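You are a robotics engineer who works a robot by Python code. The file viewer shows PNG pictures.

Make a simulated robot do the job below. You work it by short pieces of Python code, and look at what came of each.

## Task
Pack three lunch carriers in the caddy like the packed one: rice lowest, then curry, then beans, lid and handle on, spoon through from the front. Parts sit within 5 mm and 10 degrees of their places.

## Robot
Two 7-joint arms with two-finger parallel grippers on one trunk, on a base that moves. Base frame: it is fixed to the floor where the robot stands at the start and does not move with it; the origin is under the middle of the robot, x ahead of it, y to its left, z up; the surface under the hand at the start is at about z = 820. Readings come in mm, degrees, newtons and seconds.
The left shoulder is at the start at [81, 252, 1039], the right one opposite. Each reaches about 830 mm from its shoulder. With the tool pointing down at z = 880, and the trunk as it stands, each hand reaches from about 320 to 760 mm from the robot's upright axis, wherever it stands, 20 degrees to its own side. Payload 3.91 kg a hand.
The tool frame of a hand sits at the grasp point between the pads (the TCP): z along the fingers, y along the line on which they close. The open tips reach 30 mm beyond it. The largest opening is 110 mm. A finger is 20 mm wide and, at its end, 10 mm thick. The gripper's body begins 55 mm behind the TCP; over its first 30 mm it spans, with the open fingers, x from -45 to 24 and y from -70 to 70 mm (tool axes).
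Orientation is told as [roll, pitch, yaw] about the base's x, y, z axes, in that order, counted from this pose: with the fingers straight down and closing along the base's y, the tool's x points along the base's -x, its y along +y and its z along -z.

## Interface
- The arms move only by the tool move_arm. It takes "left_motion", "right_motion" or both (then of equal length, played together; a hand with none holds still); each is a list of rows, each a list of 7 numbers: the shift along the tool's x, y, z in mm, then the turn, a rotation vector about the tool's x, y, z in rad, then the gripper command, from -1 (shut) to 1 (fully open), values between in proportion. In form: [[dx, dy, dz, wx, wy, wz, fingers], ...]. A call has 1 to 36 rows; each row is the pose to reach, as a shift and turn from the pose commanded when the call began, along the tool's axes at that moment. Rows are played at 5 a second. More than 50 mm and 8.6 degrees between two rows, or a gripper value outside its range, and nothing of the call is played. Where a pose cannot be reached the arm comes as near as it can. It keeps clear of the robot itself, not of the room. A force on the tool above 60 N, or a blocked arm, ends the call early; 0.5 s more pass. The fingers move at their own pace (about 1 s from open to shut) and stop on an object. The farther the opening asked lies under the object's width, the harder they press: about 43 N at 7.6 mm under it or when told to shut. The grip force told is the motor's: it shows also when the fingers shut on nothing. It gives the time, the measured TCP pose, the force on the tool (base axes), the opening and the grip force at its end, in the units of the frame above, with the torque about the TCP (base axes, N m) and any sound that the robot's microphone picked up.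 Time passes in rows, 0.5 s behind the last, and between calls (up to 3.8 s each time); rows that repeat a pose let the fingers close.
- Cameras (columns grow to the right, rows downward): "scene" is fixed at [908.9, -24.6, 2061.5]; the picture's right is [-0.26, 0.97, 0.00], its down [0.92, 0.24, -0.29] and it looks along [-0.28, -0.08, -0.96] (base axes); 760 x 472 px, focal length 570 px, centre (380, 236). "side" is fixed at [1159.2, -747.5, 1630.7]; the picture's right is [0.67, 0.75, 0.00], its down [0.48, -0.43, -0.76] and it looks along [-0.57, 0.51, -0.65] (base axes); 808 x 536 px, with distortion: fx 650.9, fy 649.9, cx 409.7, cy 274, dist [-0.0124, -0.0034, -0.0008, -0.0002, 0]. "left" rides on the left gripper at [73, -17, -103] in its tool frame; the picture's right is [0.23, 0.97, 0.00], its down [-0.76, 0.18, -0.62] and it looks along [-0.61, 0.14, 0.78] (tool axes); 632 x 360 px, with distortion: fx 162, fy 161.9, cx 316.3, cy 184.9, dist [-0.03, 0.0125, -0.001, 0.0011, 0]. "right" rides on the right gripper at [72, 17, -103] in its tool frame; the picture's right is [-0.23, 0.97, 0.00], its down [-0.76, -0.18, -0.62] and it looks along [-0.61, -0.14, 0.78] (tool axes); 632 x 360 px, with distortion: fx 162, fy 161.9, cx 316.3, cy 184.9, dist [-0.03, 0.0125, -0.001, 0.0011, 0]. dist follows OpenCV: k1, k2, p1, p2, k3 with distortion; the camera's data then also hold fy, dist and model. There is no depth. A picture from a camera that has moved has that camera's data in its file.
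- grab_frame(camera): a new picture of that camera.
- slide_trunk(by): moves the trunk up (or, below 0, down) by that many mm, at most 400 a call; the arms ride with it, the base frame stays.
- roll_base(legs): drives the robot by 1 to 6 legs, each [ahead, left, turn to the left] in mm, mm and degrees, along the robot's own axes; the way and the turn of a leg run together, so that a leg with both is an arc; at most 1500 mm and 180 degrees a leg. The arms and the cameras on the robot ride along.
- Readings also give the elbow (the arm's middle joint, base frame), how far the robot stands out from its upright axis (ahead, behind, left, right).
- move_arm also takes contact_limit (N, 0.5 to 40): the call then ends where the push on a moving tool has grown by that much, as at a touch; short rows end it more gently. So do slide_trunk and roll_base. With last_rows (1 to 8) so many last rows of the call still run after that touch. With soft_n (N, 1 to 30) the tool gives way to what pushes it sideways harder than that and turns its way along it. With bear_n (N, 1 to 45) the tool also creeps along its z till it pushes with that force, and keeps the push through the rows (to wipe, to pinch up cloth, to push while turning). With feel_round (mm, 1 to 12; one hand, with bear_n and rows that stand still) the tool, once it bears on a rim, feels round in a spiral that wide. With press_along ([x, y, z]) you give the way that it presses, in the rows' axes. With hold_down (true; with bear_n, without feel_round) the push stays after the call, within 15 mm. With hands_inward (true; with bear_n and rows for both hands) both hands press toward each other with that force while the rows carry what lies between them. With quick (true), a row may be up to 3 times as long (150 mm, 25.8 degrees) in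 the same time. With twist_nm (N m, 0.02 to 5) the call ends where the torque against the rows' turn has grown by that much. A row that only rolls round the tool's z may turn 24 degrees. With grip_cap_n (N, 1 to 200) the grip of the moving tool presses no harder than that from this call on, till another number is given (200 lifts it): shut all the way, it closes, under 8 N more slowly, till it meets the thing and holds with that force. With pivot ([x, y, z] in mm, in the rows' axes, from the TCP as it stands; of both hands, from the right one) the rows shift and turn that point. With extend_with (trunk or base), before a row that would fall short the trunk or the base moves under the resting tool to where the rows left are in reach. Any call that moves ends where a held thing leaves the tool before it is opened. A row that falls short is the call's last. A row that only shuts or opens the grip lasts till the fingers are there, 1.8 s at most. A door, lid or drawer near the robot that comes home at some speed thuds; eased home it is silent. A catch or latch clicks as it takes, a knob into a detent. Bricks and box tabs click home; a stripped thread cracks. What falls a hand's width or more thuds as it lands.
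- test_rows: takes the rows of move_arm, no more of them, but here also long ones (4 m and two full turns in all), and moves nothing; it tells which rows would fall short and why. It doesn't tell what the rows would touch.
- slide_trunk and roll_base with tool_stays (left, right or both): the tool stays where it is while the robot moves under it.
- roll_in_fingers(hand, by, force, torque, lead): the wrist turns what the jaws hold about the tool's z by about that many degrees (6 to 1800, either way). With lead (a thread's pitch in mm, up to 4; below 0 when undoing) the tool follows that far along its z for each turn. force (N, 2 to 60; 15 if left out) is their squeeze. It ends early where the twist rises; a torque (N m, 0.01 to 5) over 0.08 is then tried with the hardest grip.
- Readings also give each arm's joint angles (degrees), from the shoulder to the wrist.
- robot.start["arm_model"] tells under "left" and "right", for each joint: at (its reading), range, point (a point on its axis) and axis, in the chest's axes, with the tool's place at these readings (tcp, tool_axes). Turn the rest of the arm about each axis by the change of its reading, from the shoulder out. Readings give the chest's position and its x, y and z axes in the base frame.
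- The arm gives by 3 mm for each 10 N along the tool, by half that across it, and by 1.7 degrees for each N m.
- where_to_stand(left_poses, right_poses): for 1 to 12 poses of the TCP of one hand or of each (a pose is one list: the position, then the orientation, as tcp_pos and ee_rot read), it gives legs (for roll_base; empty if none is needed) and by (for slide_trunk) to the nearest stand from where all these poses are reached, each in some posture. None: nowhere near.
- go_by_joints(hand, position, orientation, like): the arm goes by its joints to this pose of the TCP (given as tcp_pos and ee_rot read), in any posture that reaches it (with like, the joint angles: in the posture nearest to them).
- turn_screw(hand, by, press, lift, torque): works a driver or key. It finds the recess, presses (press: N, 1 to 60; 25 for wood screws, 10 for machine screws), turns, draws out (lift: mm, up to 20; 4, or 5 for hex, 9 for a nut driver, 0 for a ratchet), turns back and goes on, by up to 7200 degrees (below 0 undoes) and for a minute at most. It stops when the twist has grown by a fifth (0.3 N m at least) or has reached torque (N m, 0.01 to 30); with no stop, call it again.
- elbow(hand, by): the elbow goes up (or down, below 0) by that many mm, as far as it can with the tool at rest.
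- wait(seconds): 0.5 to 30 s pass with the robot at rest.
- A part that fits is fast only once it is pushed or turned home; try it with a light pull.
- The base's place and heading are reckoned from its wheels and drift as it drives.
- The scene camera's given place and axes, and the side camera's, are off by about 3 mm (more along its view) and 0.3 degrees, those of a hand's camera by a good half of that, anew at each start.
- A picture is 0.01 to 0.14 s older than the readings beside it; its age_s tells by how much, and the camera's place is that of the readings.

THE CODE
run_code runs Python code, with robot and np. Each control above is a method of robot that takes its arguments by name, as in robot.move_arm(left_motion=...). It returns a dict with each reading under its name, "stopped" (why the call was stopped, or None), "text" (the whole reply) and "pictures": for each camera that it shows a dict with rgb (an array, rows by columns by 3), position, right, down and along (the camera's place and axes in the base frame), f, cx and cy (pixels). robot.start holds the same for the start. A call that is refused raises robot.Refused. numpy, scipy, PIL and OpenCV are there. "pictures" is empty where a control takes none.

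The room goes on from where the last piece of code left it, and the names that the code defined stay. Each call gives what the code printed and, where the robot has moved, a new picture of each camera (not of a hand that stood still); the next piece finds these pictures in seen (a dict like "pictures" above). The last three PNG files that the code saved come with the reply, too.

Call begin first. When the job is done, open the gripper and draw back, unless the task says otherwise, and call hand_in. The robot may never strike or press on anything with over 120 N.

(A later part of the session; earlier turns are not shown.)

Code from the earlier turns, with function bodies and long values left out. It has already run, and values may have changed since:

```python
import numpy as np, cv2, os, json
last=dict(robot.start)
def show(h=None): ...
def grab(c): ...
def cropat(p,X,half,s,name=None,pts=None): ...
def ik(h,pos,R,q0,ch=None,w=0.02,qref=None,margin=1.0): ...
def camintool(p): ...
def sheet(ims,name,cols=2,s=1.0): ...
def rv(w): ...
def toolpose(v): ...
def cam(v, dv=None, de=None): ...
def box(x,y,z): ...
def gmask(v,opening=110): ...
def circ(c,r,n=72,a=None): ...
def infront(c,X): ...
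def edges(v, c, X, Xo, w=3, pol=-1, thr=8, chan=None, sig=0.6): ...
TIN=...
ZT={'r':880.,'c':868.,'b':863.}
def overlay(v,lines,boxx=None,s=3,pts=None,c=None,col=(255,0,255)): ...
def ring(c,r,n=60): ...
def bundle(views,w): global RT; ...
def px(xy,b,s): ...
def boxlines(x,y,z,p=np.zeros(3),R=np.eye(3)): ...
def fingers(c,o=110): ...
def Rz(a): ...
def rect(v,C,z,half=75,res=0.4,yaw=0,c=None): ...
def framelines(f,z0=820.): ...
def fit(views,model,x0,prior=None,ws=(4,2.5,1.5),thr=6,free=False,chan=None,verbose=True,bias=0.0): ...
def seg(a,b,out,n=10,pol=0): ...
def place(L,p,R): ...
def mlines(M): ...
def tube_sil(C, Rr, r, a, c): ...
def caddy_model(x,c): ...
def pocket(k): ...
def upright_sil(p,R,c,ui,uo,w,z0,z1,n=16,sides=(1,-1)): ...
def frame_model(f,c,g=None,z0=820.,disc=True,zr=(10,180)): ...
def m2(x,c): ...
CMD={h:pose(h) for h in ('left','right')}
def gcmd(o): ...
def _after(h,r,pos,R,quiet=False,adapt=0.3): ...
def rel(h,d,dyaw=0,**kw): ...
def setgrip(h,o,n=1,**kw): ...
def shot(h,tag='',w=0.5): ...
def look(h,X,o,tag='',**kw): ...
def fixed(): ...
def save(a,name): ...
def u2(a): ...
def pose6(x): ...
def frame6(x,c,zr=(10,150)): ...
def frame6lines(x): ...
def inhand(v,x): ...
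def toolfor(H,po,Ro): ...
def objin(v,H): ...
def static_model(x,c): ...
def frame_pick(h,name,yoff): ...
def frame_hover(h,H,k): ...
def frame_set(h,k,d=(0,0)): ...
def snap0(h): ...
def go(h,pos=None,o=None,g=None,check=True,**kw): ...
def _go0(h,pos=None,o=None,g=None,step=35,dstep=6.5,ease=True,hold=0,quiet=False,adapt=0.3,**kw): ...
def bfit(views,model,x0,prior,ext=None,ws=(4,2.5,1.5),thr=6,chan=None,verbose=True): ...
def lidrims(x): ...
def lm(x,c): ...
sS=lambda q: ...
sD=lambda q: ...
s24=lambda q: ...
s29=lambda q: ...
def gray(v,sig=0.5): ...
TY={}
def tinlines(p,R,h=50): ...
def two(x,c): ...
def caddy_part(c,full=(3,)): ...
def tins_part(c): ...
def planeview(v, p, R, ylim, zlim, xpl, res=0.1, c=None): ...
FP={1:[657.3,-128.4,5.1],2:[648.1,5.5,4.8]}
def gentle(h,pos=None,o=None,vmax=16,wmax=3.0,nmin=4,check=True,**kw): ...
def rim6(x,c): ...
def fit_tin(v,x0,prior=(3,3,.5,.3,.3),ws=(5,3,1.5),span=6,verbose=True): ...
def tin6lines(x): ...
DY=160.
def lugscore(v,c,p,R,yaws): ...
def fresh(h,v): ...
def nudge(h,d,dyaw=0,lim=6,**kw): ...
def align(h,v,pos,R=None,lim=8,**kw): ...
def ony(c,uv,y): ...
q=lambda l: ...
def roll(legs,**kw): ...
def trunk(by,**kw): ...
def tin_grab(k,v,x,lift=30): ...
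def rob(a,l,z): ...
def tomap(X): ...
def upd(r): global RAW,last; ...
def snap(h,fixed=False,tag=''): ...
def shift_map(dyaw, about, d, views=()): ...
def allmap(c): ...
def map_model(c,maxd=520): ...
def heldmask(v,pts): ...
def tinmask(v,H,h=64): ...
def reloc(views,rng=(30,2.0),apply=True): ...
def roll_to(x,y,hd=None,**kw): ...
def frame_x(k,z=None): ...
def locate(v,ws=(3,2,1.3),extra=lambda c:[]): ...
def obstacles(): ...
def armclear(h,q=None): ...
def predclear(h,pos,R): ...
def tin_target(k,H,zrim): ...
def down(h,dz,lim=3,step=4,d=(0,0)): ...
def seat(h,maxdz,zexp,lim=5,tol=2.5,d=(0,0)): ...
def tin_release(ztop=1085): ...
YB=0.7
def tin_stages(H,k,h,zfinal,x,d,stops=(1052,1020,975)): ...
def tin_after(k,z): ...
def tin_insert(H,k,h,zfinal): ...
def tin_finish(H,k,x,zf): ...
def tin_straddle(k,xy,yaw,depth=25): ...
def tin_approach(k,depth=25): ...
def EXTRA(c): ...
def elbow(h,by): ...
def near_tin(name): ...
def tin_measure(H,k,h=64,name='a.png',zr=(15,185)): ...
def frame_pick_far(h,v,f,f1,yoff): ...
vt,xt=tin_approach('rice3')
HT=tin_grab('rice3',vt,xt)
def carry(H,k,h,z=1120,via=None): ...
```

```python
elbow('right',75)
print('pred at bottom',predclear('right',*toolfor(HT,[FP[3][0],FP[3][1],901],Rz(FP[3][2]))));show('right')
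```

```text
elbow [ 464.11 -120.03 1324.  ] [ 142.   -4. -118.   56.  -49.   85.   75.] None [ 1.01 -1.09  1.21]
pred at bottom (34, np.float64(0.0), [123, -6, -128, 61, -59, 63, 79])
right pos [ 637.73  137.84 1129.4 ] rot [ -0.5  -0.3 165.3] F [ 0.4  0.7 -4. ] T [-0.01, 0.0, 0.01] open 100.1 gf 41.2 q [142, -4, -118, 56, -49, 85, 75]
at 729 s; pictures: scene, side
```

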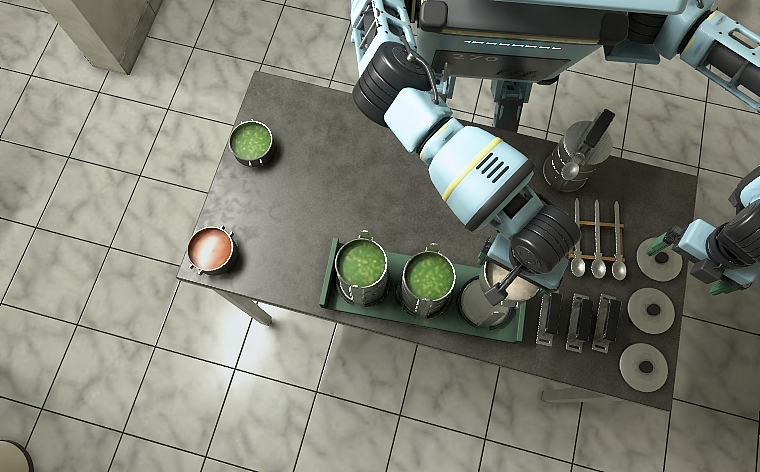

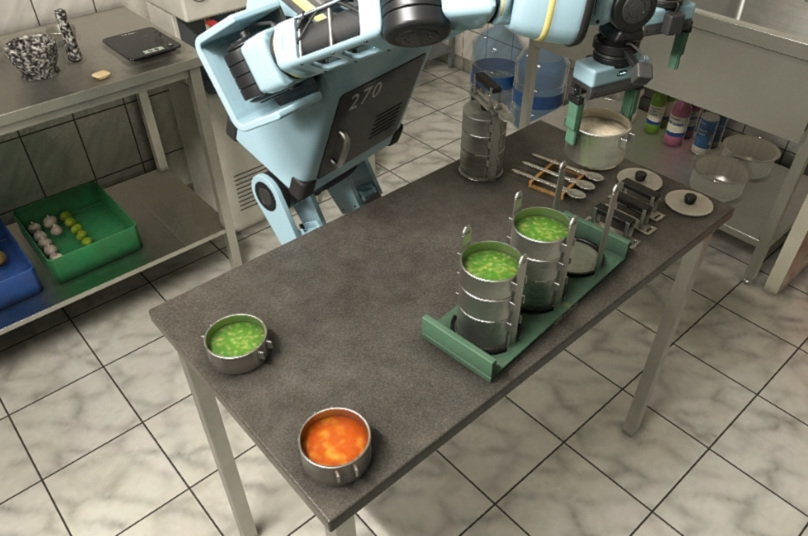

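```python
vh,xh,dh=tin_insert(HT,3,64,901)
print(xh,dh)
```

```text
predicted clearance at the bottom (34, np.float64(0.0), [123, -6, -127, 61, -59, 63, 79])
view 146 [ 636.96  136.78 1110.18] [ -0.5   -0.37 165.3 ] [ 141   -3 -118   58  -50   82   76] F [-0.67  0.15 -3.46] open 100.1
located dv [-0.17 -0.23 -0.22  0.06  0.    0.01] n 72 q 0.24
tin [ 637.57  136.58 1105.6     0.31   -0.12] n 23 q 0.10 yaw 4.2 score [81. 78.  0.  0.] [3.89 4.29 1.29 1.29]
frame - tin [-0.37  2.52] yaw 0.71 rim z 1105.6 clear 210
view 147 [ 636.01  139.67 1101.61] [ -0.5   -0.35 165.25] [ 140   -4 -118   58  -50   81   77] F [-0.06 -0.46 -3.82] open 100.1
located dv [-0.14  0.09  0.52 -0.04  0.04  0.1 ] n 68 q 0.18
tin [ 636.64  139.78 1097.77    0.2    -0.1 ] n 23 q 0.10 yaw 4.1 score [84. 84.  0.  0.] [3.93 4.33 1.33 1.33]
frame - tin [ 0.56 -0.68] yaw 0.77 rim z 1097.8 clear 203
down 44.773058388184154 ok [ 634.81  139.19 1056.4 ] F [-0.1 -0.8 -4. ] T [-0.02, 0.0, -0.02]
view 148 [ 635.39  139.49 1056.66] [ -0.51  -0.36 165.28] [ 137   -4 -122   62  -50   76   77] F [ 0.25 -0.24 -3.58] open 100.1
located dv [ 0.65 -0.33  0.81 -0.11  0.    0.12] n 59 q 0.21
tin [ 636.77  139.11 1053.3     0.08   -0.08] n 25 q 0.07 yaw 4.2 score [84. 67.  0.  0.] [4.08 4.28 1.38 1.38]
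frame - tin [ 0.43 -0.01] yaw 0.72 rim z 1053.3 clear 168
down 33.299397342484326 ok [ 637.01  139.33 1022.2 ] F [ 0.6 -0.3 -3.1] T [0.01, 0.0, 0.0]
view 149 [ 636.26  139.31 1022.94] [ -0.47  -0.31 165.3 ] [ 135   -4 -123   63  -52   72   78] F [ 0.01  0.15 -3.4 ] open 100.1
located dv [ 0.08  0.17  0.22 -0.07  0.06  0.1 ] n 52 q 0.16
tin [ 637.07  139.45 1019.07    0.14   -0.06] n 26 q 0.14 yaw 4.2 score [20. 88.  0.  0.] [3.98 4.28 1.38 1.38]
frame - tin [ 0.13 -0.35] yaw 0.72 rim z 1019.1 clear 140
down 44.069907364654455 ok [636.98 140.63 979.8 ] F [-0.1 -0.8 -4.4] T [-0.03, 0.0, -0.01]
view 150 [636.81 140.17 980.12] [ -0.5   -0.34 165.32] [ 131   -5 -125   63  -54   68   79] F [-0.1   0.07 -3.23] open 100.1
located dv [ 0.24 -0.26  0.08 -0.04  0.08  0.11] n 43 q 0.19
tin [637.76 139.83 976.14   0.18   0.01] n 22 q 0.04 yaw 4.3 score [ 50. 101.   0.   0.] [4.12 4.42 1.42 1.42]
frame - tin [-0.56 -0.73] yaw 0.58 rim z 976.1 clear 99
down 61.14065219453471 ok [637.41 139.04 919.8 ] F [-0.2 -1.2 -3.7] T [0.02, 0.01, 0.01]
view 151 [637.27 139.27 919.53] [ -0.53  -0.34 165.36] [ 122   -5 -124   60  -61   66   80] F [ 0.09 -0.3  -3.59] open 100.1
located dv [ 0.07 -0.24  0.03 -0.01  0.06  0.09] n 28 q 0.25
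tin [637.99 138.95 915.39   0.23   0.03] n 19 q 0.07 yaw 4.4 score [47. 99.  0.  0.] [4.23 4.43 1.43 1.43]
frame - tin [-0.79  0.15] yaw 0.47 rim z 915.4 clear 44
[637.99 138.95 915.39   0.23   0.01   4.43] [-0.79  0.15]
at 747 s; pictures: scene, right, side, a.png, b.png, c.png
```

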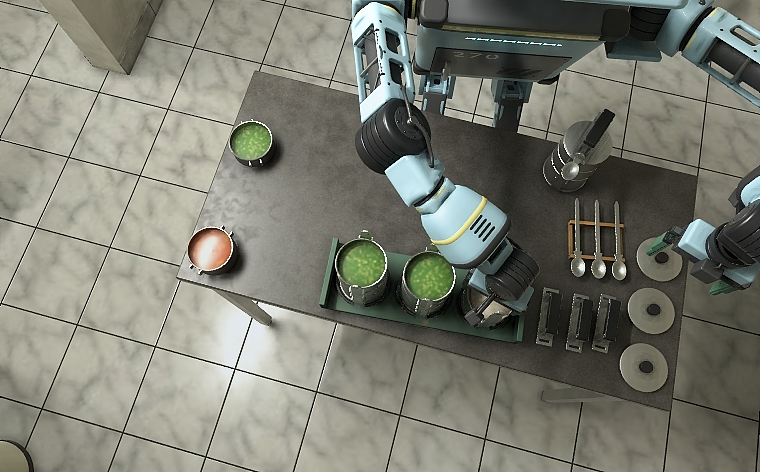

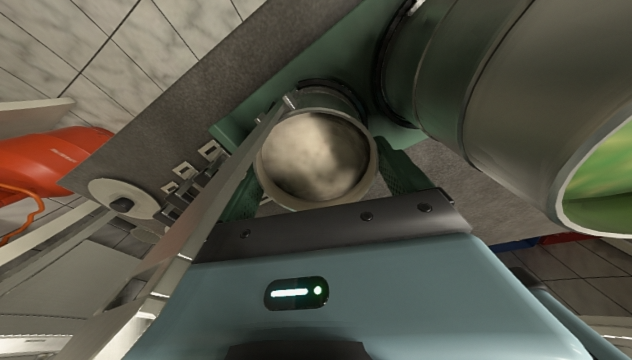

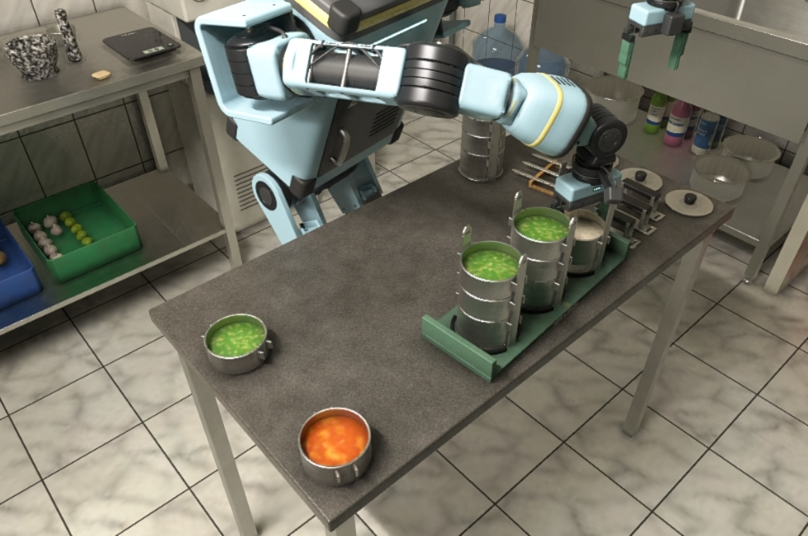

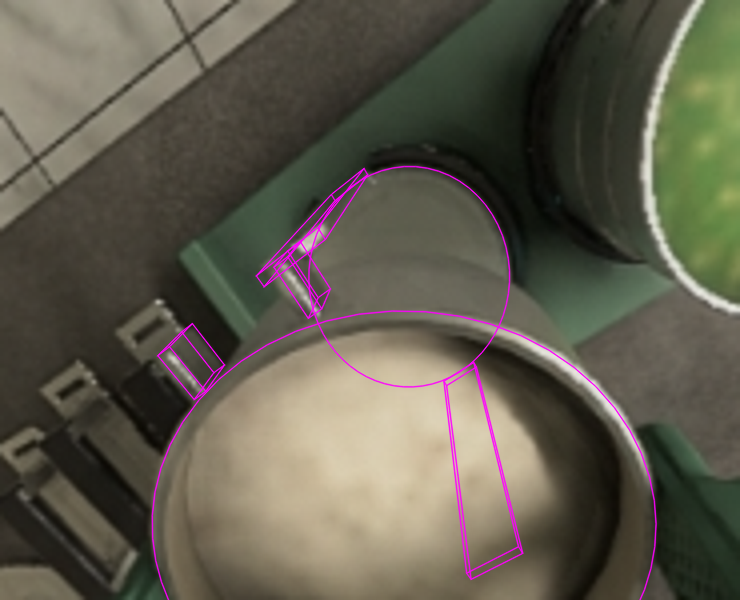

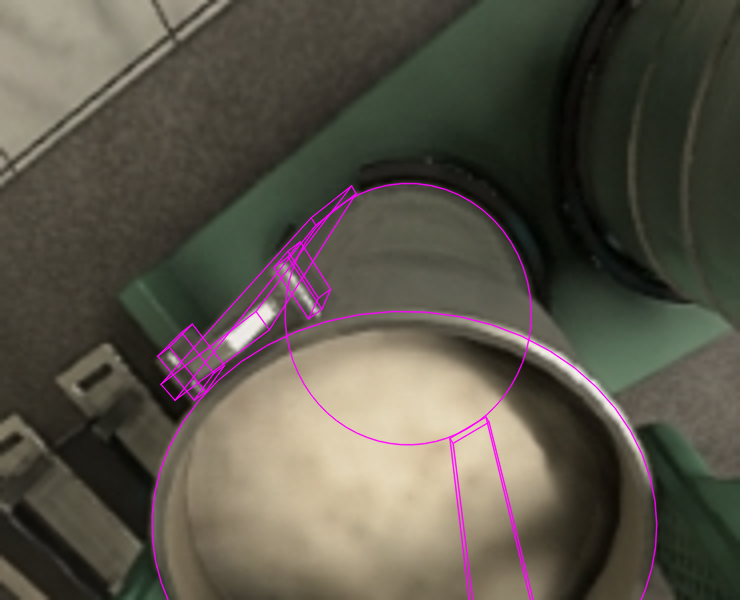

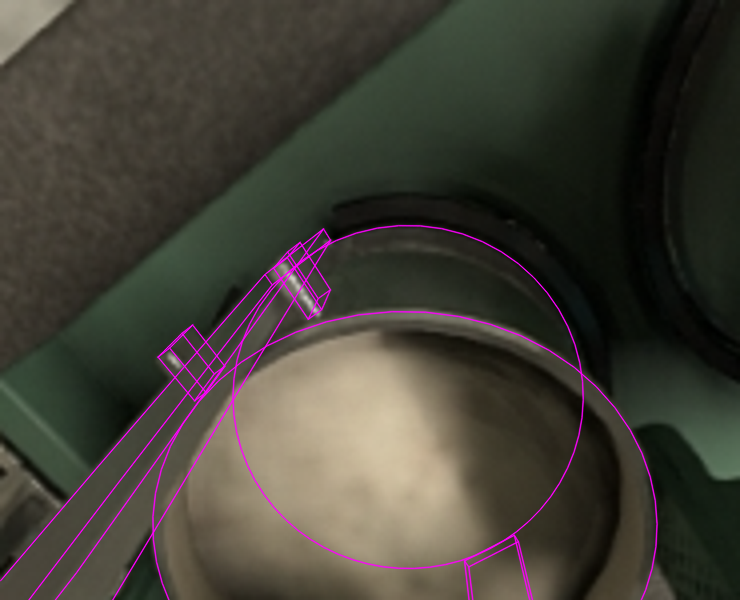

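```python
xs=tin_finish(HT,3,xh,901);print(xs)
def near_tin(name):
    C=np.array(TIN[name]);o=[0,0,TY[name]+DY]
    p0=CMD['right'][0]
    if p0[2]<1105: go('right',[p0[0],p0[1],1110],CMD['right'][1])
    print('pred',predclear('right',[*C,1110],o),predclear('right',[*C,ZT[name[0]]+5],o))
    go('right',[*C,1110],o,g=1.0,step=30)
    go('right',[*C,985],o,g=1.0,step=20)
near_tin('cur3')
vt,xt=tin_approach('cur3')
```

```text
down 20.386098336185455 TOUCH [634.91 139.29 904.1 ] F [ 0.4  0.4 -2.7] T [-0.02, -0.03, 0.02]
rest at z 904.0 (expected 905.2) mean F [-0.48, -0.01, -2.79] T [-0.05, 0.0, -0.03]
right pos [635.1 139.4 904.1] rot [ -0.4  -0.2 165.4] F [ 0.4 -0.6 -0.1] T [0.0, -0.02, 0.01] open 110.0 gf 0.0 q [120, -5, -125, 60, -62, 65, 80]
view 152 [ 635.93  139.23 1085.72] [ -0.33  -0.22 165.4 ] [ 136   -3 -116   59  -55   81   78] F [ 0.21  0.02 -0.12] open 110.0
located dv [-0.36 -0.06  0.73 -0.06  0.07  0.02] n 77 q 0.18
tin [636.57 139.06 901.17   0.02  -0.29] n 65 q 0.12 yaw 5.5 score [ 7. 89.  5. 65.] [4.3 4.7 7.3 6.2]
[636.57 139.06 901.17  -0.01  -0.29   5.5 ]
pred (358, np.float64(0.0), [151, 63, -130, 66, -73, 93, 47]) (275, np.float64(0.0), [124, 62, -134, 66, -70, 62, 46])
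view 153 [ 683.55 -466.77  928.03] [  0.18  -0.04 140.75] [ 123   67 -120   69  -78   74   48] F [-0.33 -0.02  0.  ] open 110.0
tin [ 682.6  -466.2   868.43    0.19   -0.06] n 82 q 0.08 yaw -20.0 score [ 99. 111.   7.  23.] [-20.3 -20.1 -19.  -19.5]
align by [ -0.96   0.57 -23.92] [ 0.11 -0.15 -0.5 ]
view 154 [ 683.19 -465.93  904.9 ] [  0.18  -0.11 140.21] [ 120   66 -120   68  -78   71   49] F [-0.32  0.28  0.05] open 110.0
tin [ 683.11 -466.14  868.61    0.16   -0.01] n 78 q 0.07 yaw -20.3 score [108. 111.  -0.   7.] [-20.45 -20.25 -18.75 -19.55]
view 155 [ 681.77 -465.99  873.65] [  0.2   -0.1  140.24] [ 116   65 -120   66  -77   67   48] F [ 0.   -0.04 -0.33] open 110.0
tin [ 682.83 -466.12  868.78    0.08   -0.04] n 37 q 0.16 yaw -20.4 score [98. 98.  0.  0.] [-20.55 -20.35 -25.75 -25.75]
tool - tin [-1.06  0.13  4.87]
at 774 s; pictures: scene, right, side, c.png, a.png, b.png
```

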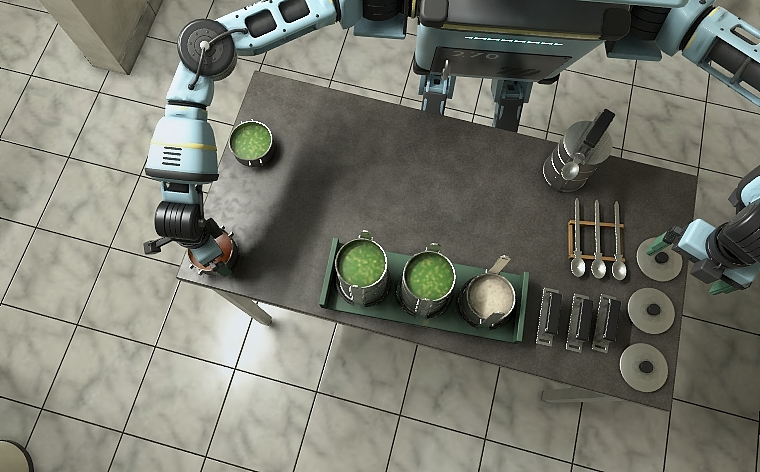

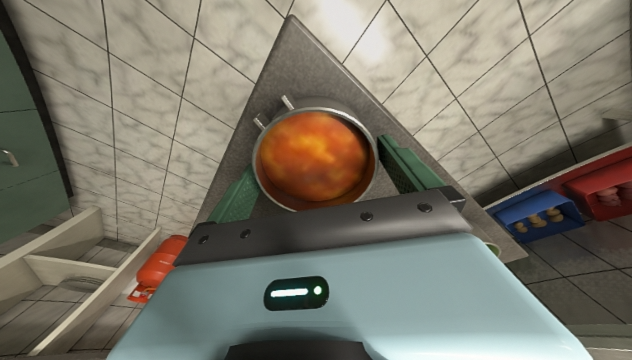

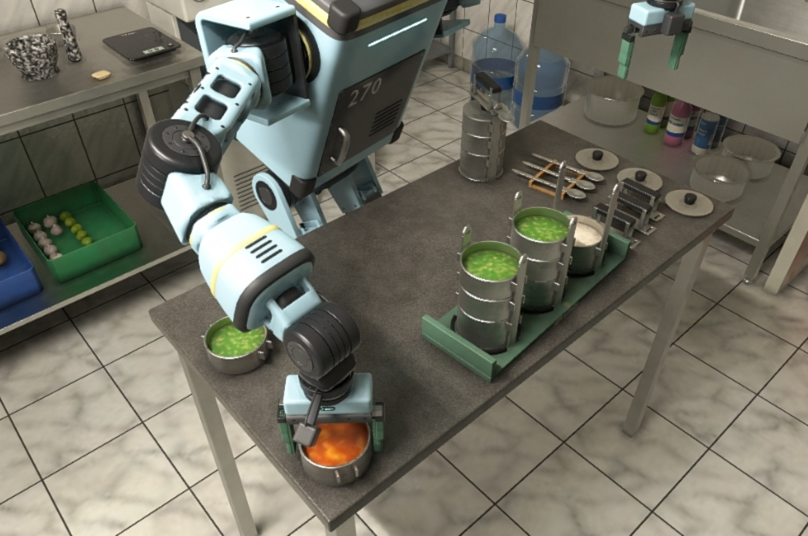

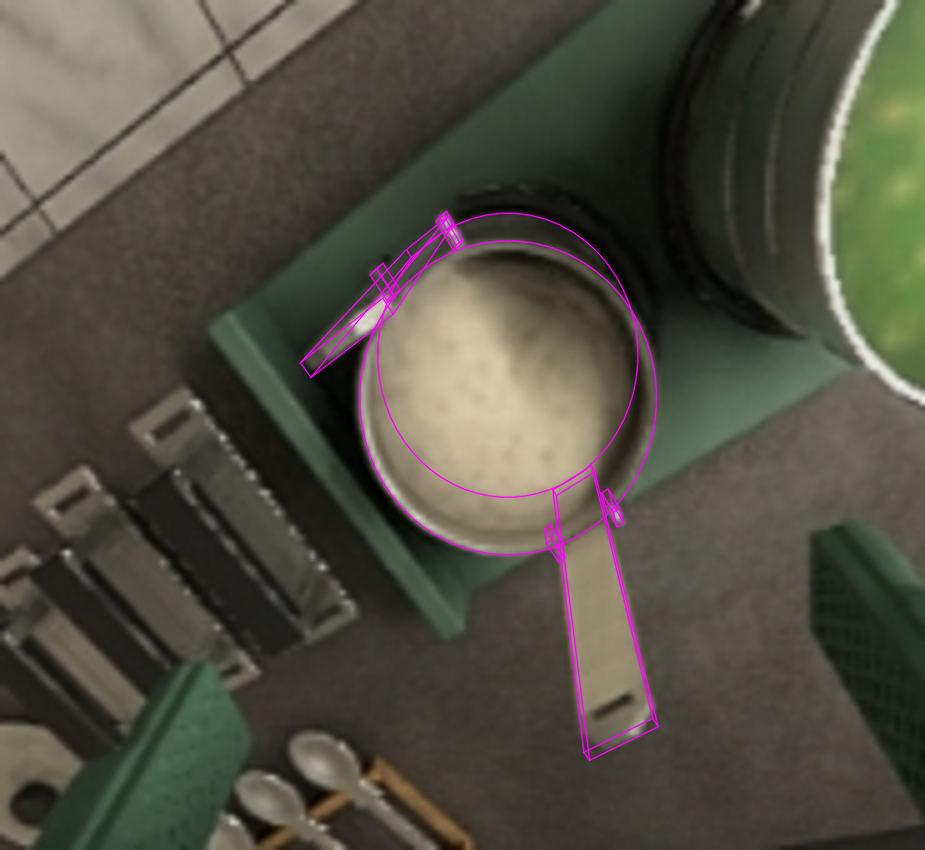

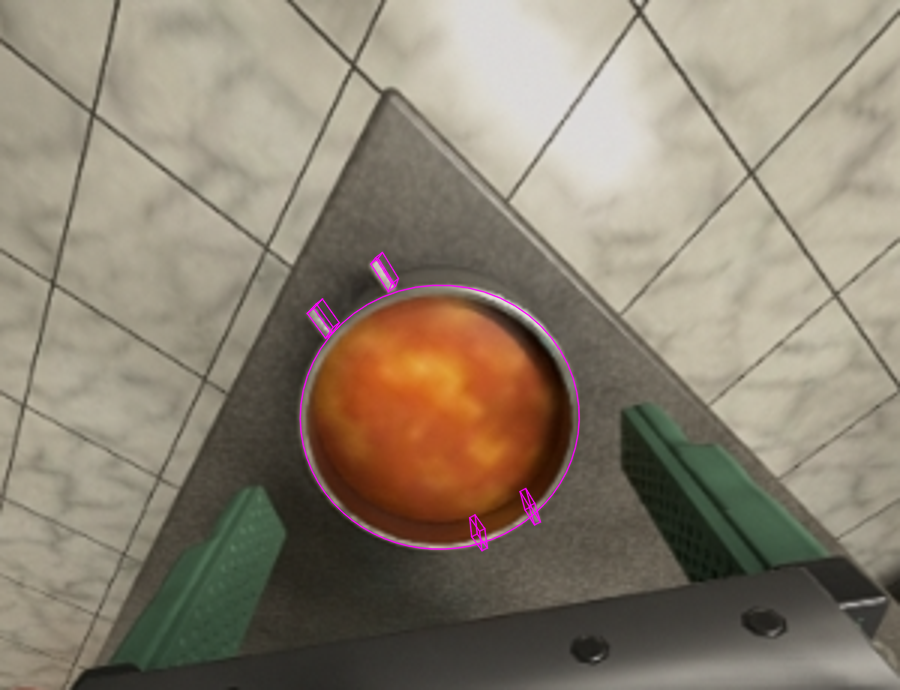

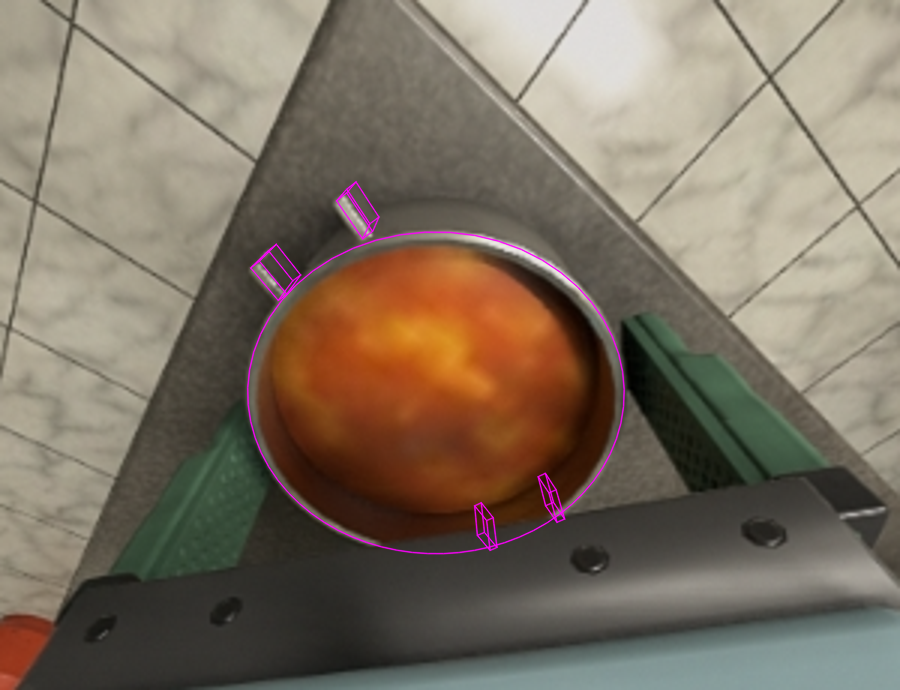

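```python
HT=tin_grab('cur3',vt,xt)
carry(HT,3,50,z=1120,via=(590,-170))
pc=predclear('right',*toolfor(HT,[FP[3][0],FP[3][1],946],Rz(FP[3][2])))
assert pc[0]>35,pc
vh,xh,dh=tin_insert(HT,3,50,946)
print(xh,dh)
```

```text
right pos [ 683.61 -467.15  873.2 ] rot [  0.   -0.4 140.2] F [-0.4 -1.5  2.4] T [0.02, 0.01, 0.02] open 100.1 gf 41.9 q [115, 64, -120, 65, -76, 67, 48]
view 156 [ 684.56 -466.55  902.84] [ -0.01  -0.38 140.21] [ 119   66 -119   67  -78   71   48] F [-0.25 -0.04 -3.19] open 100.1
tin [ 684.24 -466.32  898.36    0.07    0.1 ] n 29 q 0.09 yaw -20.4 score [81. 84.  0.  0.] [-20.55 -20.25 -26.45 -26.45]
H [-0.37  0.03  4.48] [  0.11  -0.23 160.66]
right pos [ 683.9  -466.64  903.4 ] rot [  0.   -0.4 140.2] F [ 0.5 -0.4 -2.3] T [0.03, 0.01, 0.03] open 100.1 gf 40.9 q [119, 66, -119, 67, -78, 71, 48]
right pos [ 639.64  137.58 1121.6 ] rot [  0.1  -0.5 165. ] F [-0.5  0.1 -3.6] T [0.0, -0.03, -0.01] open 100.1 gf 41.3 q [133, -2, -104, 55, -64, 91, 79]
pred at bottom (66, np.float64(0.0), [119, -1, -111, 61, -73, 75, 83])
predicted clearance at the bottom (66, np.float64(0.0), [119, -1, -111, 61, -73, 75, 83])
view 157 [ 638.57  139.22 1095.92] [  0.12  -0.52 165.04] [ 131   -2 -105   57  -66   88   80] F [ 0.13  0.09 -2.77] open 100.1
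located dv [ 0.39  0.14  0.71 -0.04 -0.04  0.06] n 73 q 0.18
tin [ 638.73  139.59 1092.04   -0.16    0.11] n 26 q 0.12 yaw 4.2 score [79. 72.  0.  0.] [4.04 4.44 1.44 1.44]
frame - tin [-1.53 -0.49] yaw 0.66 rim z 1092.0 clear 183
view 158 [ 635.94  138.54 1086.25] [  0.05  -0.48 165.04] [ 130   -1 -105   59  -66   87   82] F [ 0.11 -0.14 -2.44] open 100.1
located dv [ 0.48 -0.06  0.66 -0.07 -0.04  0.05] n 67 q 0.17
tin [ 636.18  138.71 1082.51   -0.05    0.11] n 28 q 0.10 yaw 4.1 score [78. 70.  0.  0.] [3.92 4.32 1.42 1.42]
frame - tin [1.02 0.39] yaw 0.78 rim z 1082.5 clear 176
down 29.511921595758395 ok [ 638.83  138.06 1056.4 ] F [ 0.9  1.4 -2.9] T [0.0, 0.01, 0.0]
view 159 [ 638.18  137.57 1056.54] [  0.06  -0.45 164.98] [ 128    0 -107   60  -67   84   82] F [ 0.11 -0.09 -2.49] open 100.1
located dv [ 0.12 -0.22  0.94 -0.1   0.03  0.1 ] n 62 q 0.20
tin [ 638.06  137.61 1053.02   -0.07    0.12] n 26 q 0.09 yaw 4.0 score [83. 46.  0.  0.] [3.91 4.11 1.41 1.41]
frame - tin [-0.86  1.49] yaw 0.89 rim z 1053.0 clear 154
down 33.017382796290576 ok [ 636.89  140.23 1024.4 ] F [-0.3  0.4 -2.7] T [0.0, -0.01, -0.01]
view 160 [ 637.37  140.28 1024.55] [  0.11  -0.47 165.01] [ 125   -1 -108   61  -69   81   83] F [-0.31  0.24 -2.57] open 100.1
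located dv [ 0.31 -0.05  0.63 -0.09  0.03  0.1 ] n 55 q 0.16
tin [ 637.45  140.47 1020.82   -0.1     0.17] n 26 q 0.10 yaw 4.2 score [ 6. 71.  0.  0.] [5.85 4.25 1.45 1.45]
frame - tin [-0.25 -1.37] yaw 0.65 rim z 1020.8 clear 128
down 45.81601913626787 ok [637.34 137.34 979.  ] F [ 0.2 -0.5 -2.3] T [0.0, 0.01, -0.01]
view 161 [637.36 138.47 979.63] [  0.03  -0.44 164.99] [ 121   -1 -110   62  -71   77   83] F [-0.28  0.09 -2.7 ] open 100.1
located dv [-0.06 -0.05 -0.1  -0.03  0.11  0.1 ] n 44 q 0.16
tin [636.73 138.37 975.16   0.04   0.31] n 21 q 0.06 yaw 4.5 score [10. 82.  0.  0.] [4.43 4.53 1.43 1.43]
frame - tin [0.47 0.73] yaw 0.37 rim z 975.2 clear 91
down 15.15600129441441 ok [636.71 139.33 962.9 ] F [-0.4 -0.7 -3. ] T [0.01, 0.0, 0.03]
view 162 [636.92 138.51 962.79] [  0.09  -0.45 164.96] [ 119   -1 -111   61  -72   76   84] F [-0.05  0.19 -2.79] open 100.1
located dv [-0.01  0.27 -0.01 -0.03  0.07  0.08] n 41 q 0.17
tin [636.41 138.85 958.26  -0.03   0.29] n 22 q 0.06 yaw 4.4 score [13. 82.  0.  0.] [4.29 4.39 1.39 1.39]
frame - tin [0.79 0.25] yaw 0.51 rim z 958.3 clear 77
[636.41 138.85 958.26  -0.01   0.29   4.39] [0.79 0.25]
at 812 s; pictures: scene, right, side, a.png, b.png, c.png
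```

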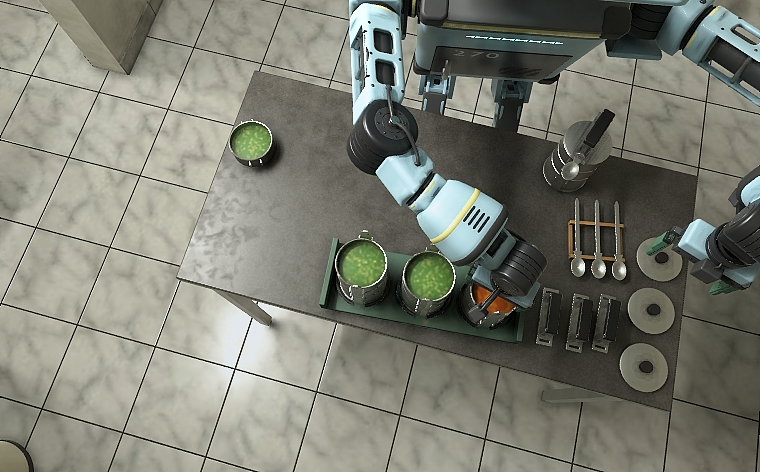

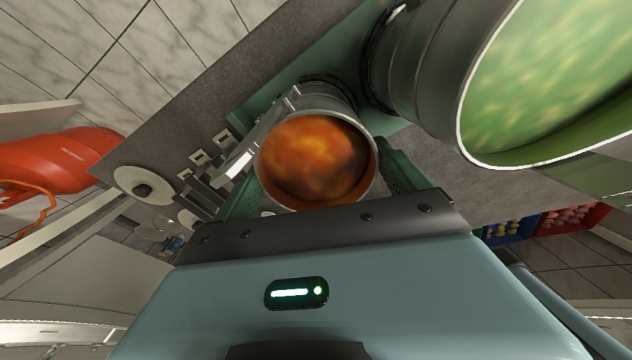

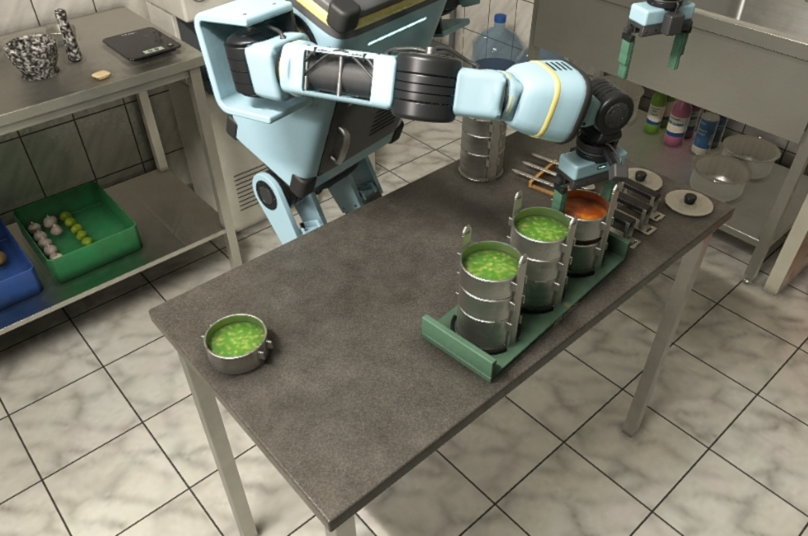

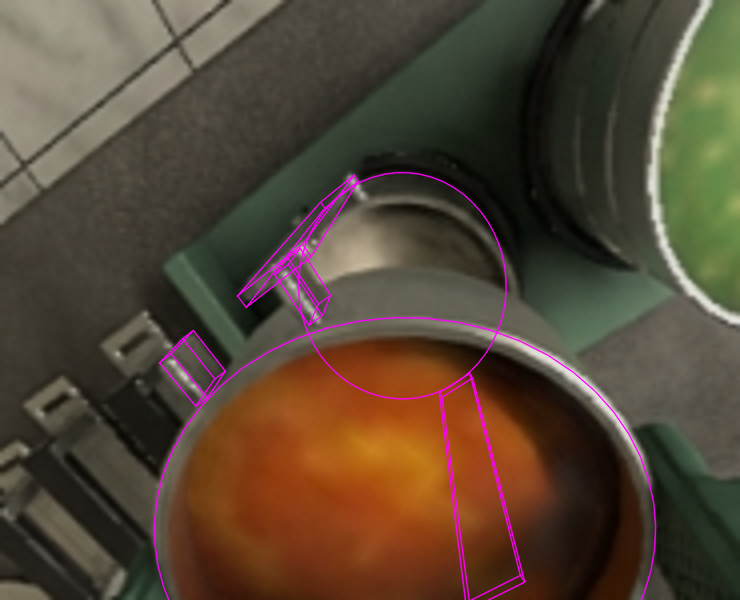

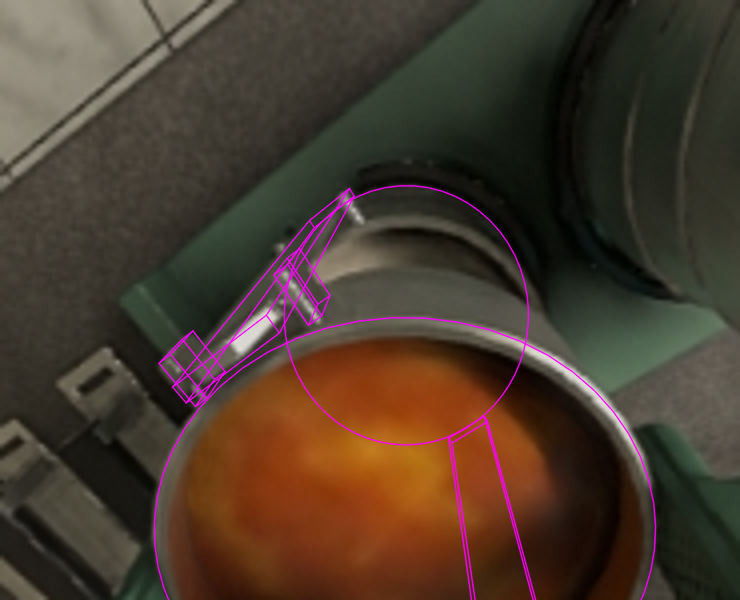

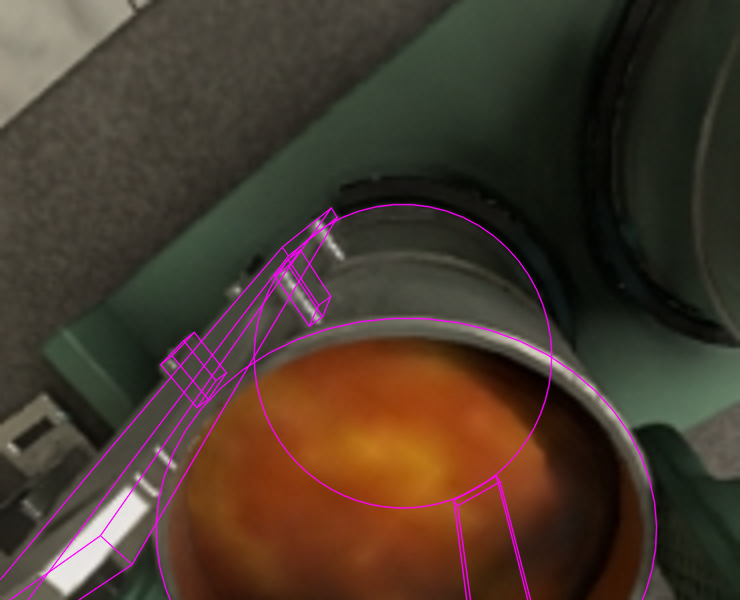

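```python
xs=tin_finish(HT,3,xh,946);print(xs)
near_tin('bean2')
vt,xt=tin_approach('bean2')
```

```text
down 18.259998648271107 TOUCH [637.2  139.93 951.2 ] F [ 0.2 -0.3 -3. ] T [0.0, -0.04, 0.0]
rest at z 951.3 (expected 950.5) mean F [-0.27, -0.08, -2.08] T [0.03, 0.0, 0.01]
right pos [637.29 140.04 951.3 ] rot [  0.1  -0.5 165. ] F [0.7 0.4 1.2] T [0.01, 0.06, -0.03] open 110.2 gf 0.0 q [118, -2, -111, 60, -73, 75, 83]
view 163 [ 637.44  139.21 1085.56] [  0.06  -0.52 165.04] [ 129   -1 -104   58  -67   87   81] F [ 0.35  0.09 -0.09] open 110.2
located dv [ 0.15  0.34  0.55 -0.02 -0.04  0.01] n 72 q 0.16
tin [636.94 138.9  947.82   0.16  -0.35] n 70 q 0.10 yaw 5.3 score [22. 64. 14. 32.] [4.3 5.2 6.3 5.8]
[636.94 138.9  947.82   0.13  -0.36   5.3 ]
pred (419, np.float64(0.0), [125, 111, -77, 124, -79, 114, 15]) (334, np.float64(0.0), [106, 111, -111, 123, -103, 67, 15])
view 164 [ 409.49 -465.59  922.68] [   0.07    0.12 -171.45] [102 115 -98 127 -97  74  14] F [-0.2  -0.09  0.25] open 110.2
tin [ 412.75 -465.33  862.72    0.11    0.08] n 82 q 0.24 yaw 28.4 score [119. 119.  24.  50.] [27.85 28.25 29.35 29.15]
align by [  3.26   0.26 -24.73] [0.06 0.13 0.05]
view 165 [ 414.05 -466.16  897.66] [   0.12    0.08 -171.48] [ 100  113 -101  125  -99   70   15] F [ 0.   -0.16  0.18] open 110.2
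tin [ 412.53 -465.4   863.01    0.12    0.19] n 76 q 0.19 yaw 28.0 score [112. 109.  16.  24.] [27.8 28.1 29.8 29.2]
align by [-1.52  0.76  0.29] [0. 0. 0.]
view 166 [ 412.9  -466.29  897.81] [   0.11    0.08 -171.47] [ 100  113 -101  125  -99   70   15] F [-0.09  0.11 -0.15] open 110.2
tin [ 412.4  -465.24  863.06    0.13    0.19] n 78 q 0.19 yaw 28.2 score [116. 117.  15.  31.] [27.8 28.  29.9 29.3]
view 167 [ 413.64 -464.92  867.18] [   0.07    0.11 -171.48] [  98  110 -105  123 -102   64   17] F [ 0.24 -0.01  0.34] open 110.2
tin [ 412.42 -465.46  862.5     0.1     0.02] n 35 q 0.22 yaw 27.9 score [107. 111.   0.   0.] [27.9 27.9 22.6 22.6]
tool - tin [1.21 0.54 4.68]
at 839 s; pictures: scene, right, side, c.png, a.png, b.png
```

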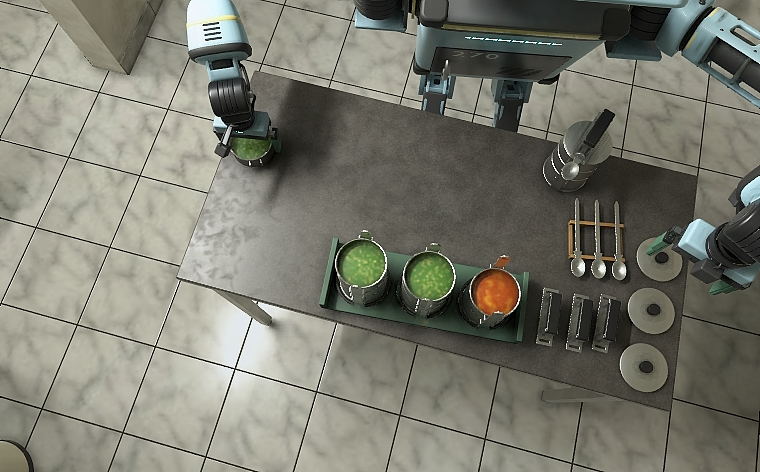

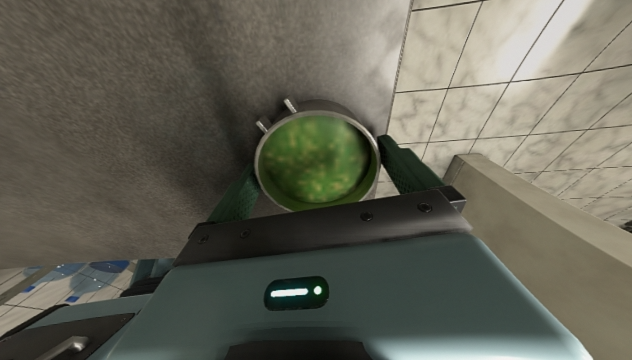

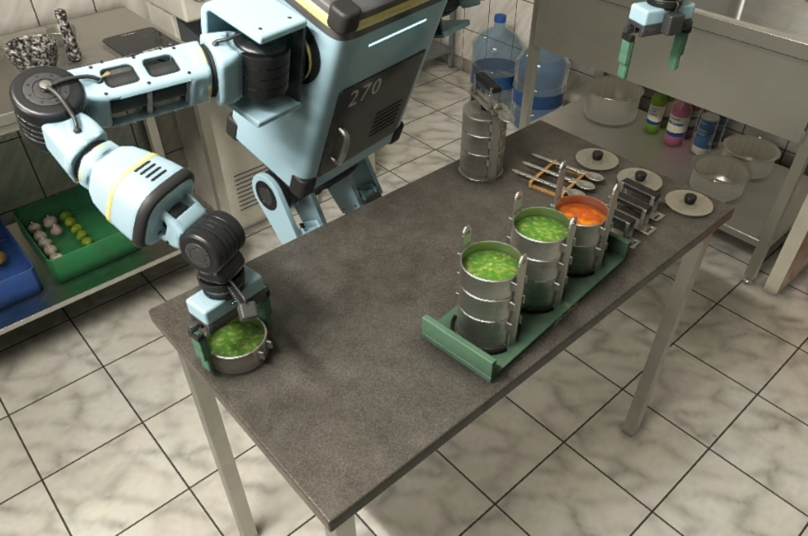

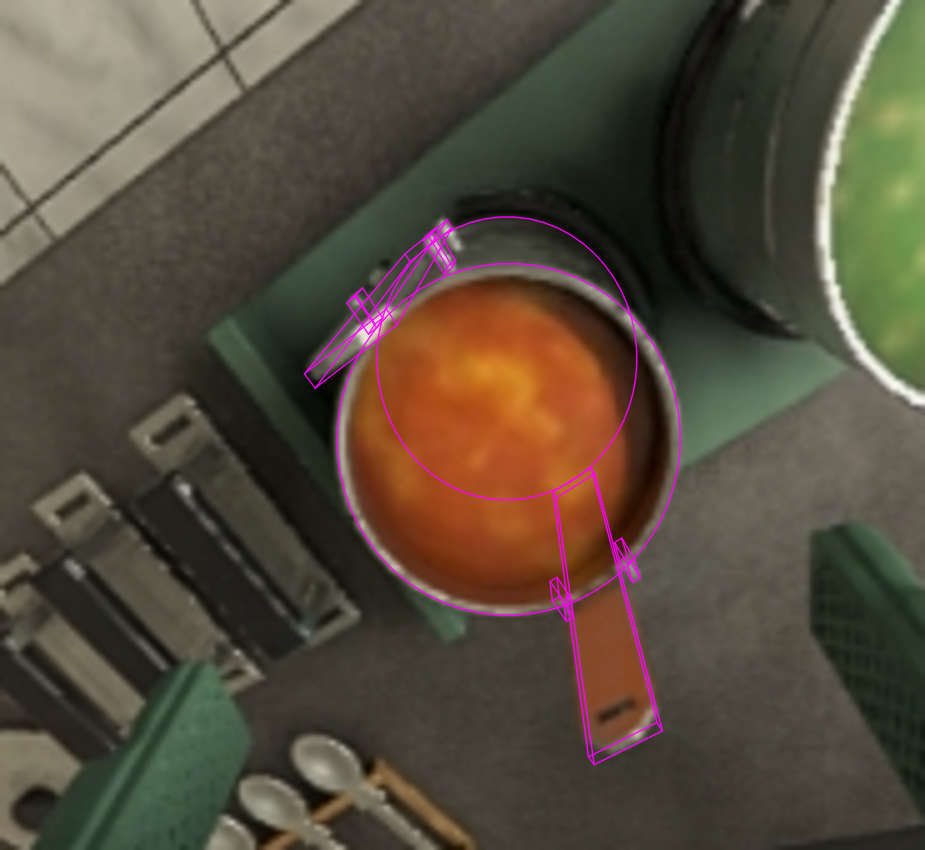

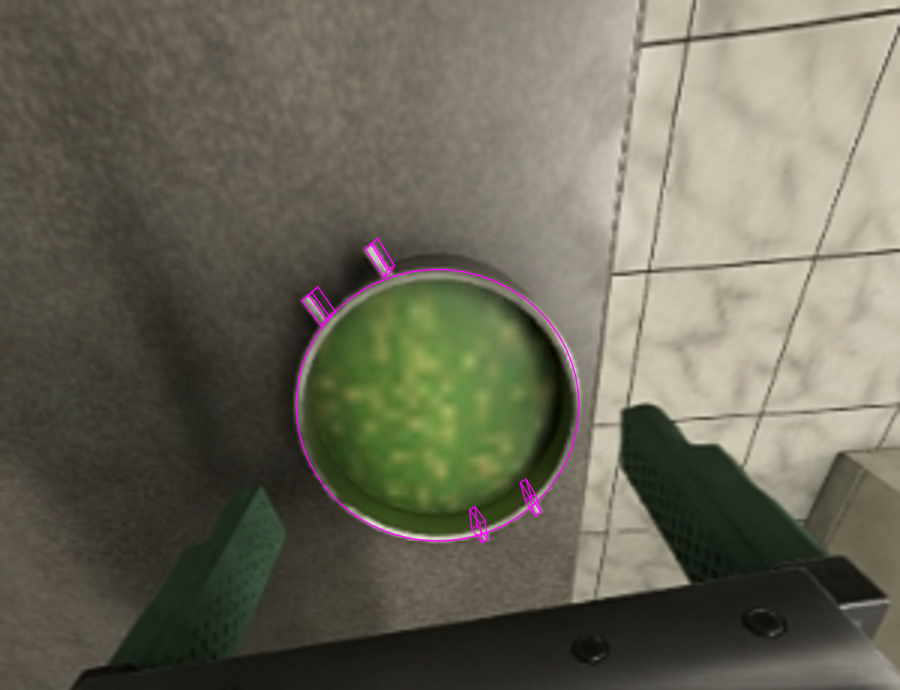

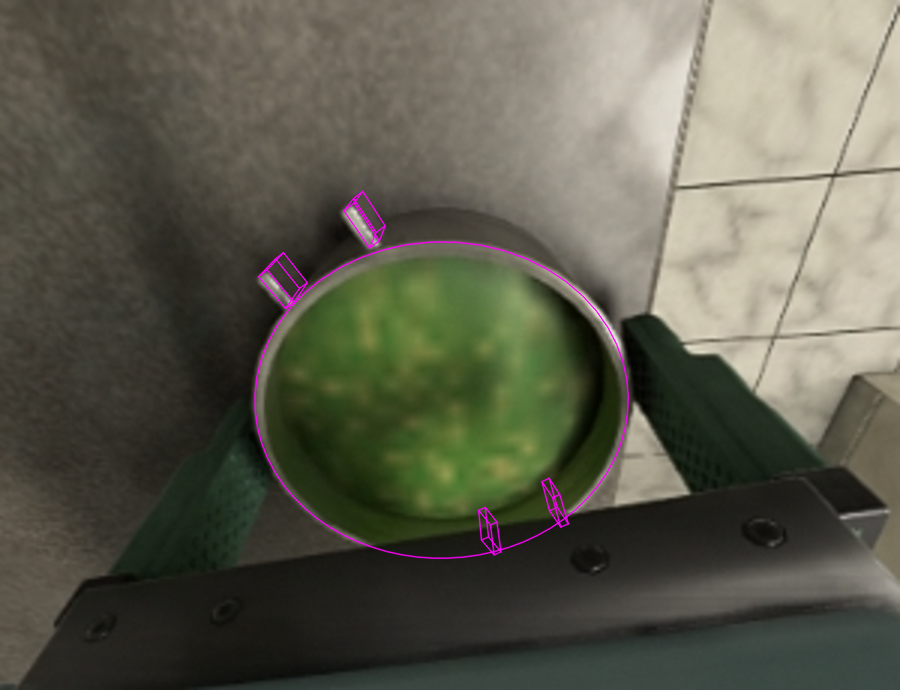

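```python
HT=tin_grab('bean2',vt,xt)
gentle('right',CMD['right'][0]+[0,0,60],CMD['right'][1])
gentle('right',[520,-330,1000],CMD['right'][1])
carry(HT,3,44,z=1115,via=(580,-150))
pc=predclear('right',*toolfor(HT,[FP[3][0],FP[3][1],985.5],Rz(FP[3][2])))
assert pc[0]>35,pc
vh,xh,dh=tin_insert(HT,3,44,985.5)
print(xh,dh)
```

```text
right pos [ 412.42 -464.78  866.5 ] rot [   0.1    0.1 -171.5] F [ 0.4  1.4 -0.2] T [-0.08, -0.04, -0.03] open 99.9 gf 42.1 q [98, 110, -105, 123, -102, 64, 16]
view 168 [ 412.4  -465.83  897.5 ] [   0.02    0.07 -171.44] [ 101  113 -102  125  -99   70   15] F [ 0.19  0.12 -1.78] open 99.9
tin [ 412.26 -465.63  893.54    0.65   -0.08] n 32 q 0.08 yaw 27.6 score [100. 107.   0.   0.] [27.4 27.7 21.9 21.9]
H [-0.12 -0.21  3.96] [ -0.58  -0.31 160.96]
right pos [ 412.34 -465.59  897.1 ] rot [   0.     0.1 -171.5] F [-0.8  0.  -1.1] T [0.01, -0.02, -0.01] open 99.9 gf 42.2 q [101, 113, -102, 125, -99, 70, 15]
right pos [ 638.22  138.25 1114.  ] rot [  0.4  -0.3 165.4] F [-0.1  0.4 -2.2] T [0.02, 0.02, 0.01] open 99.9 gf 42.2 q [122, -2, -84, 55, -85, 101, 82]
pred at bottom (73, np.float64(0.0), [111, 1, -90, 61, -91, 90, 84])
predicted clearance at the bottom (73, np.float64(0.0), [111, 1, -90, 61, -91, 90, 84])
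view 169 [ 637.71  140.01 1088.05] [  0.46  -0.29 165.43] [119  -1 -85  57 -86  99  83] F [ 0.11  0.3  -1.8 ] open 99.9
located dv [ 0.55 -0.54  0.89 -0.1  -0.03  0.09] n 69 q 0.21
tin [ 638.24  139.56 1085.03    0.1     0.02] n 27 q 0.09 yaw 4.5 score [85. 69.  0.  0.] [4.17 4.67 1.57 1.57]
frame - tin [-1.04 -0.46] yaw 0.43 rim z 1085.0 clear 148
view 170 [ 635.62  138.15 1079.49] [  0.53  -0.27 164.91] [119   0 -86  59 -86  98  84] F [ 0.3  -0.1  -1.66] open 99.9
located dv [ 0.28  0.21  0.47 -0.03 -0.01  0.08] n 67 q 0.15
tin [ 635.85  138.47 1076.05    0.08    0.01] n 29 q 0.11 yaw 3.8 score [84. 78.  0.  0.] [3.53 4.03 1.03 1.03]
frame - tin [1.35 0.63] yaw 1.07 rim z 1076.0 clear 142
down 23.046324758160836 ok [ 637.13  137.93 1056.  ] F [ 0.1  0.7 -1.8] T [0.02, -0.02, 0.04]
view 171 [ 636.54  138.52 1056.69] [  0.51  -0.31 164.91] [117   0 -86  60 -87  96  85] F [ 0.09  0.28 -1.76] open 99.9
located dv [ 0.28  0.43  1.01 -0.11  0.01  0.07] n 60 q 0.20
tin [ 636.79  139.04 1053.86    0.09    0.08] n 28 q 0.08 yaw 3.7 score [88. 50.  0.  0.] [3.52 3.92 1.02 1.02]
frame - tin [0.41 0.06] yaw 1.18 rim z 1053.9 clear 124
down 33.86396311880458 ok [ 638.51  139.36 1022.7 ] F [-0.4 -0.3 -1.4] T [0.03, 0.03, 0.0]
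view 172 [ 637.86  138.83 1022.96] [  0.48  -0.32 164.94] [114   1 -88  61 -89  93  85] F [ 0.14  0.49 -2.11] open 99.9
located dv [ 0.16 -0.25  0.77 -0.1   0.04  0.1 ] n 55 q 0.18
tin [ 637.98  138.69 1019.98    0.2     0.13] n 26 q 0.13 yaw 3.9 score [34. 97.  0.  0.] [3.58 3.98 1.08 1.08]
frame - tin [-0.78  0.41] yaw 1.02 rim z 1020.0 clear 99
down 20.48063205084452 ok [ 635.9   139.81 1002.  ] F [ 0.2  0.1 -1.4] T [-0.01, -0.01, 0.02]
view 173 [ 636.23  139.99 1001.9 ] [  0.57  -0.27 164.95] [112   1 -89  61 -90  92  85] F [ 0.    0.29 -2.05] open 99.9
located dv [ 0.76 -0.89  0.52 -0.08  0.03  0.11] n 50 q 0.20
tin [636.9  139.18 998.56   0.01   0.05] n 25 q 0.10 yaw 4.0 score [19. 90.  0.  0.] [3.9 4.  1.1 1.1]
frame - tin [ 0.3  -0.08] yaw 0.9 rim z 998.6 clear 83
[636.9  139.18 998.56   0.01   0.05   4.  ] [ 0.3  -0.08]
at 874 s; pictures: scene, right, side, a.png, b.png, c.png
```

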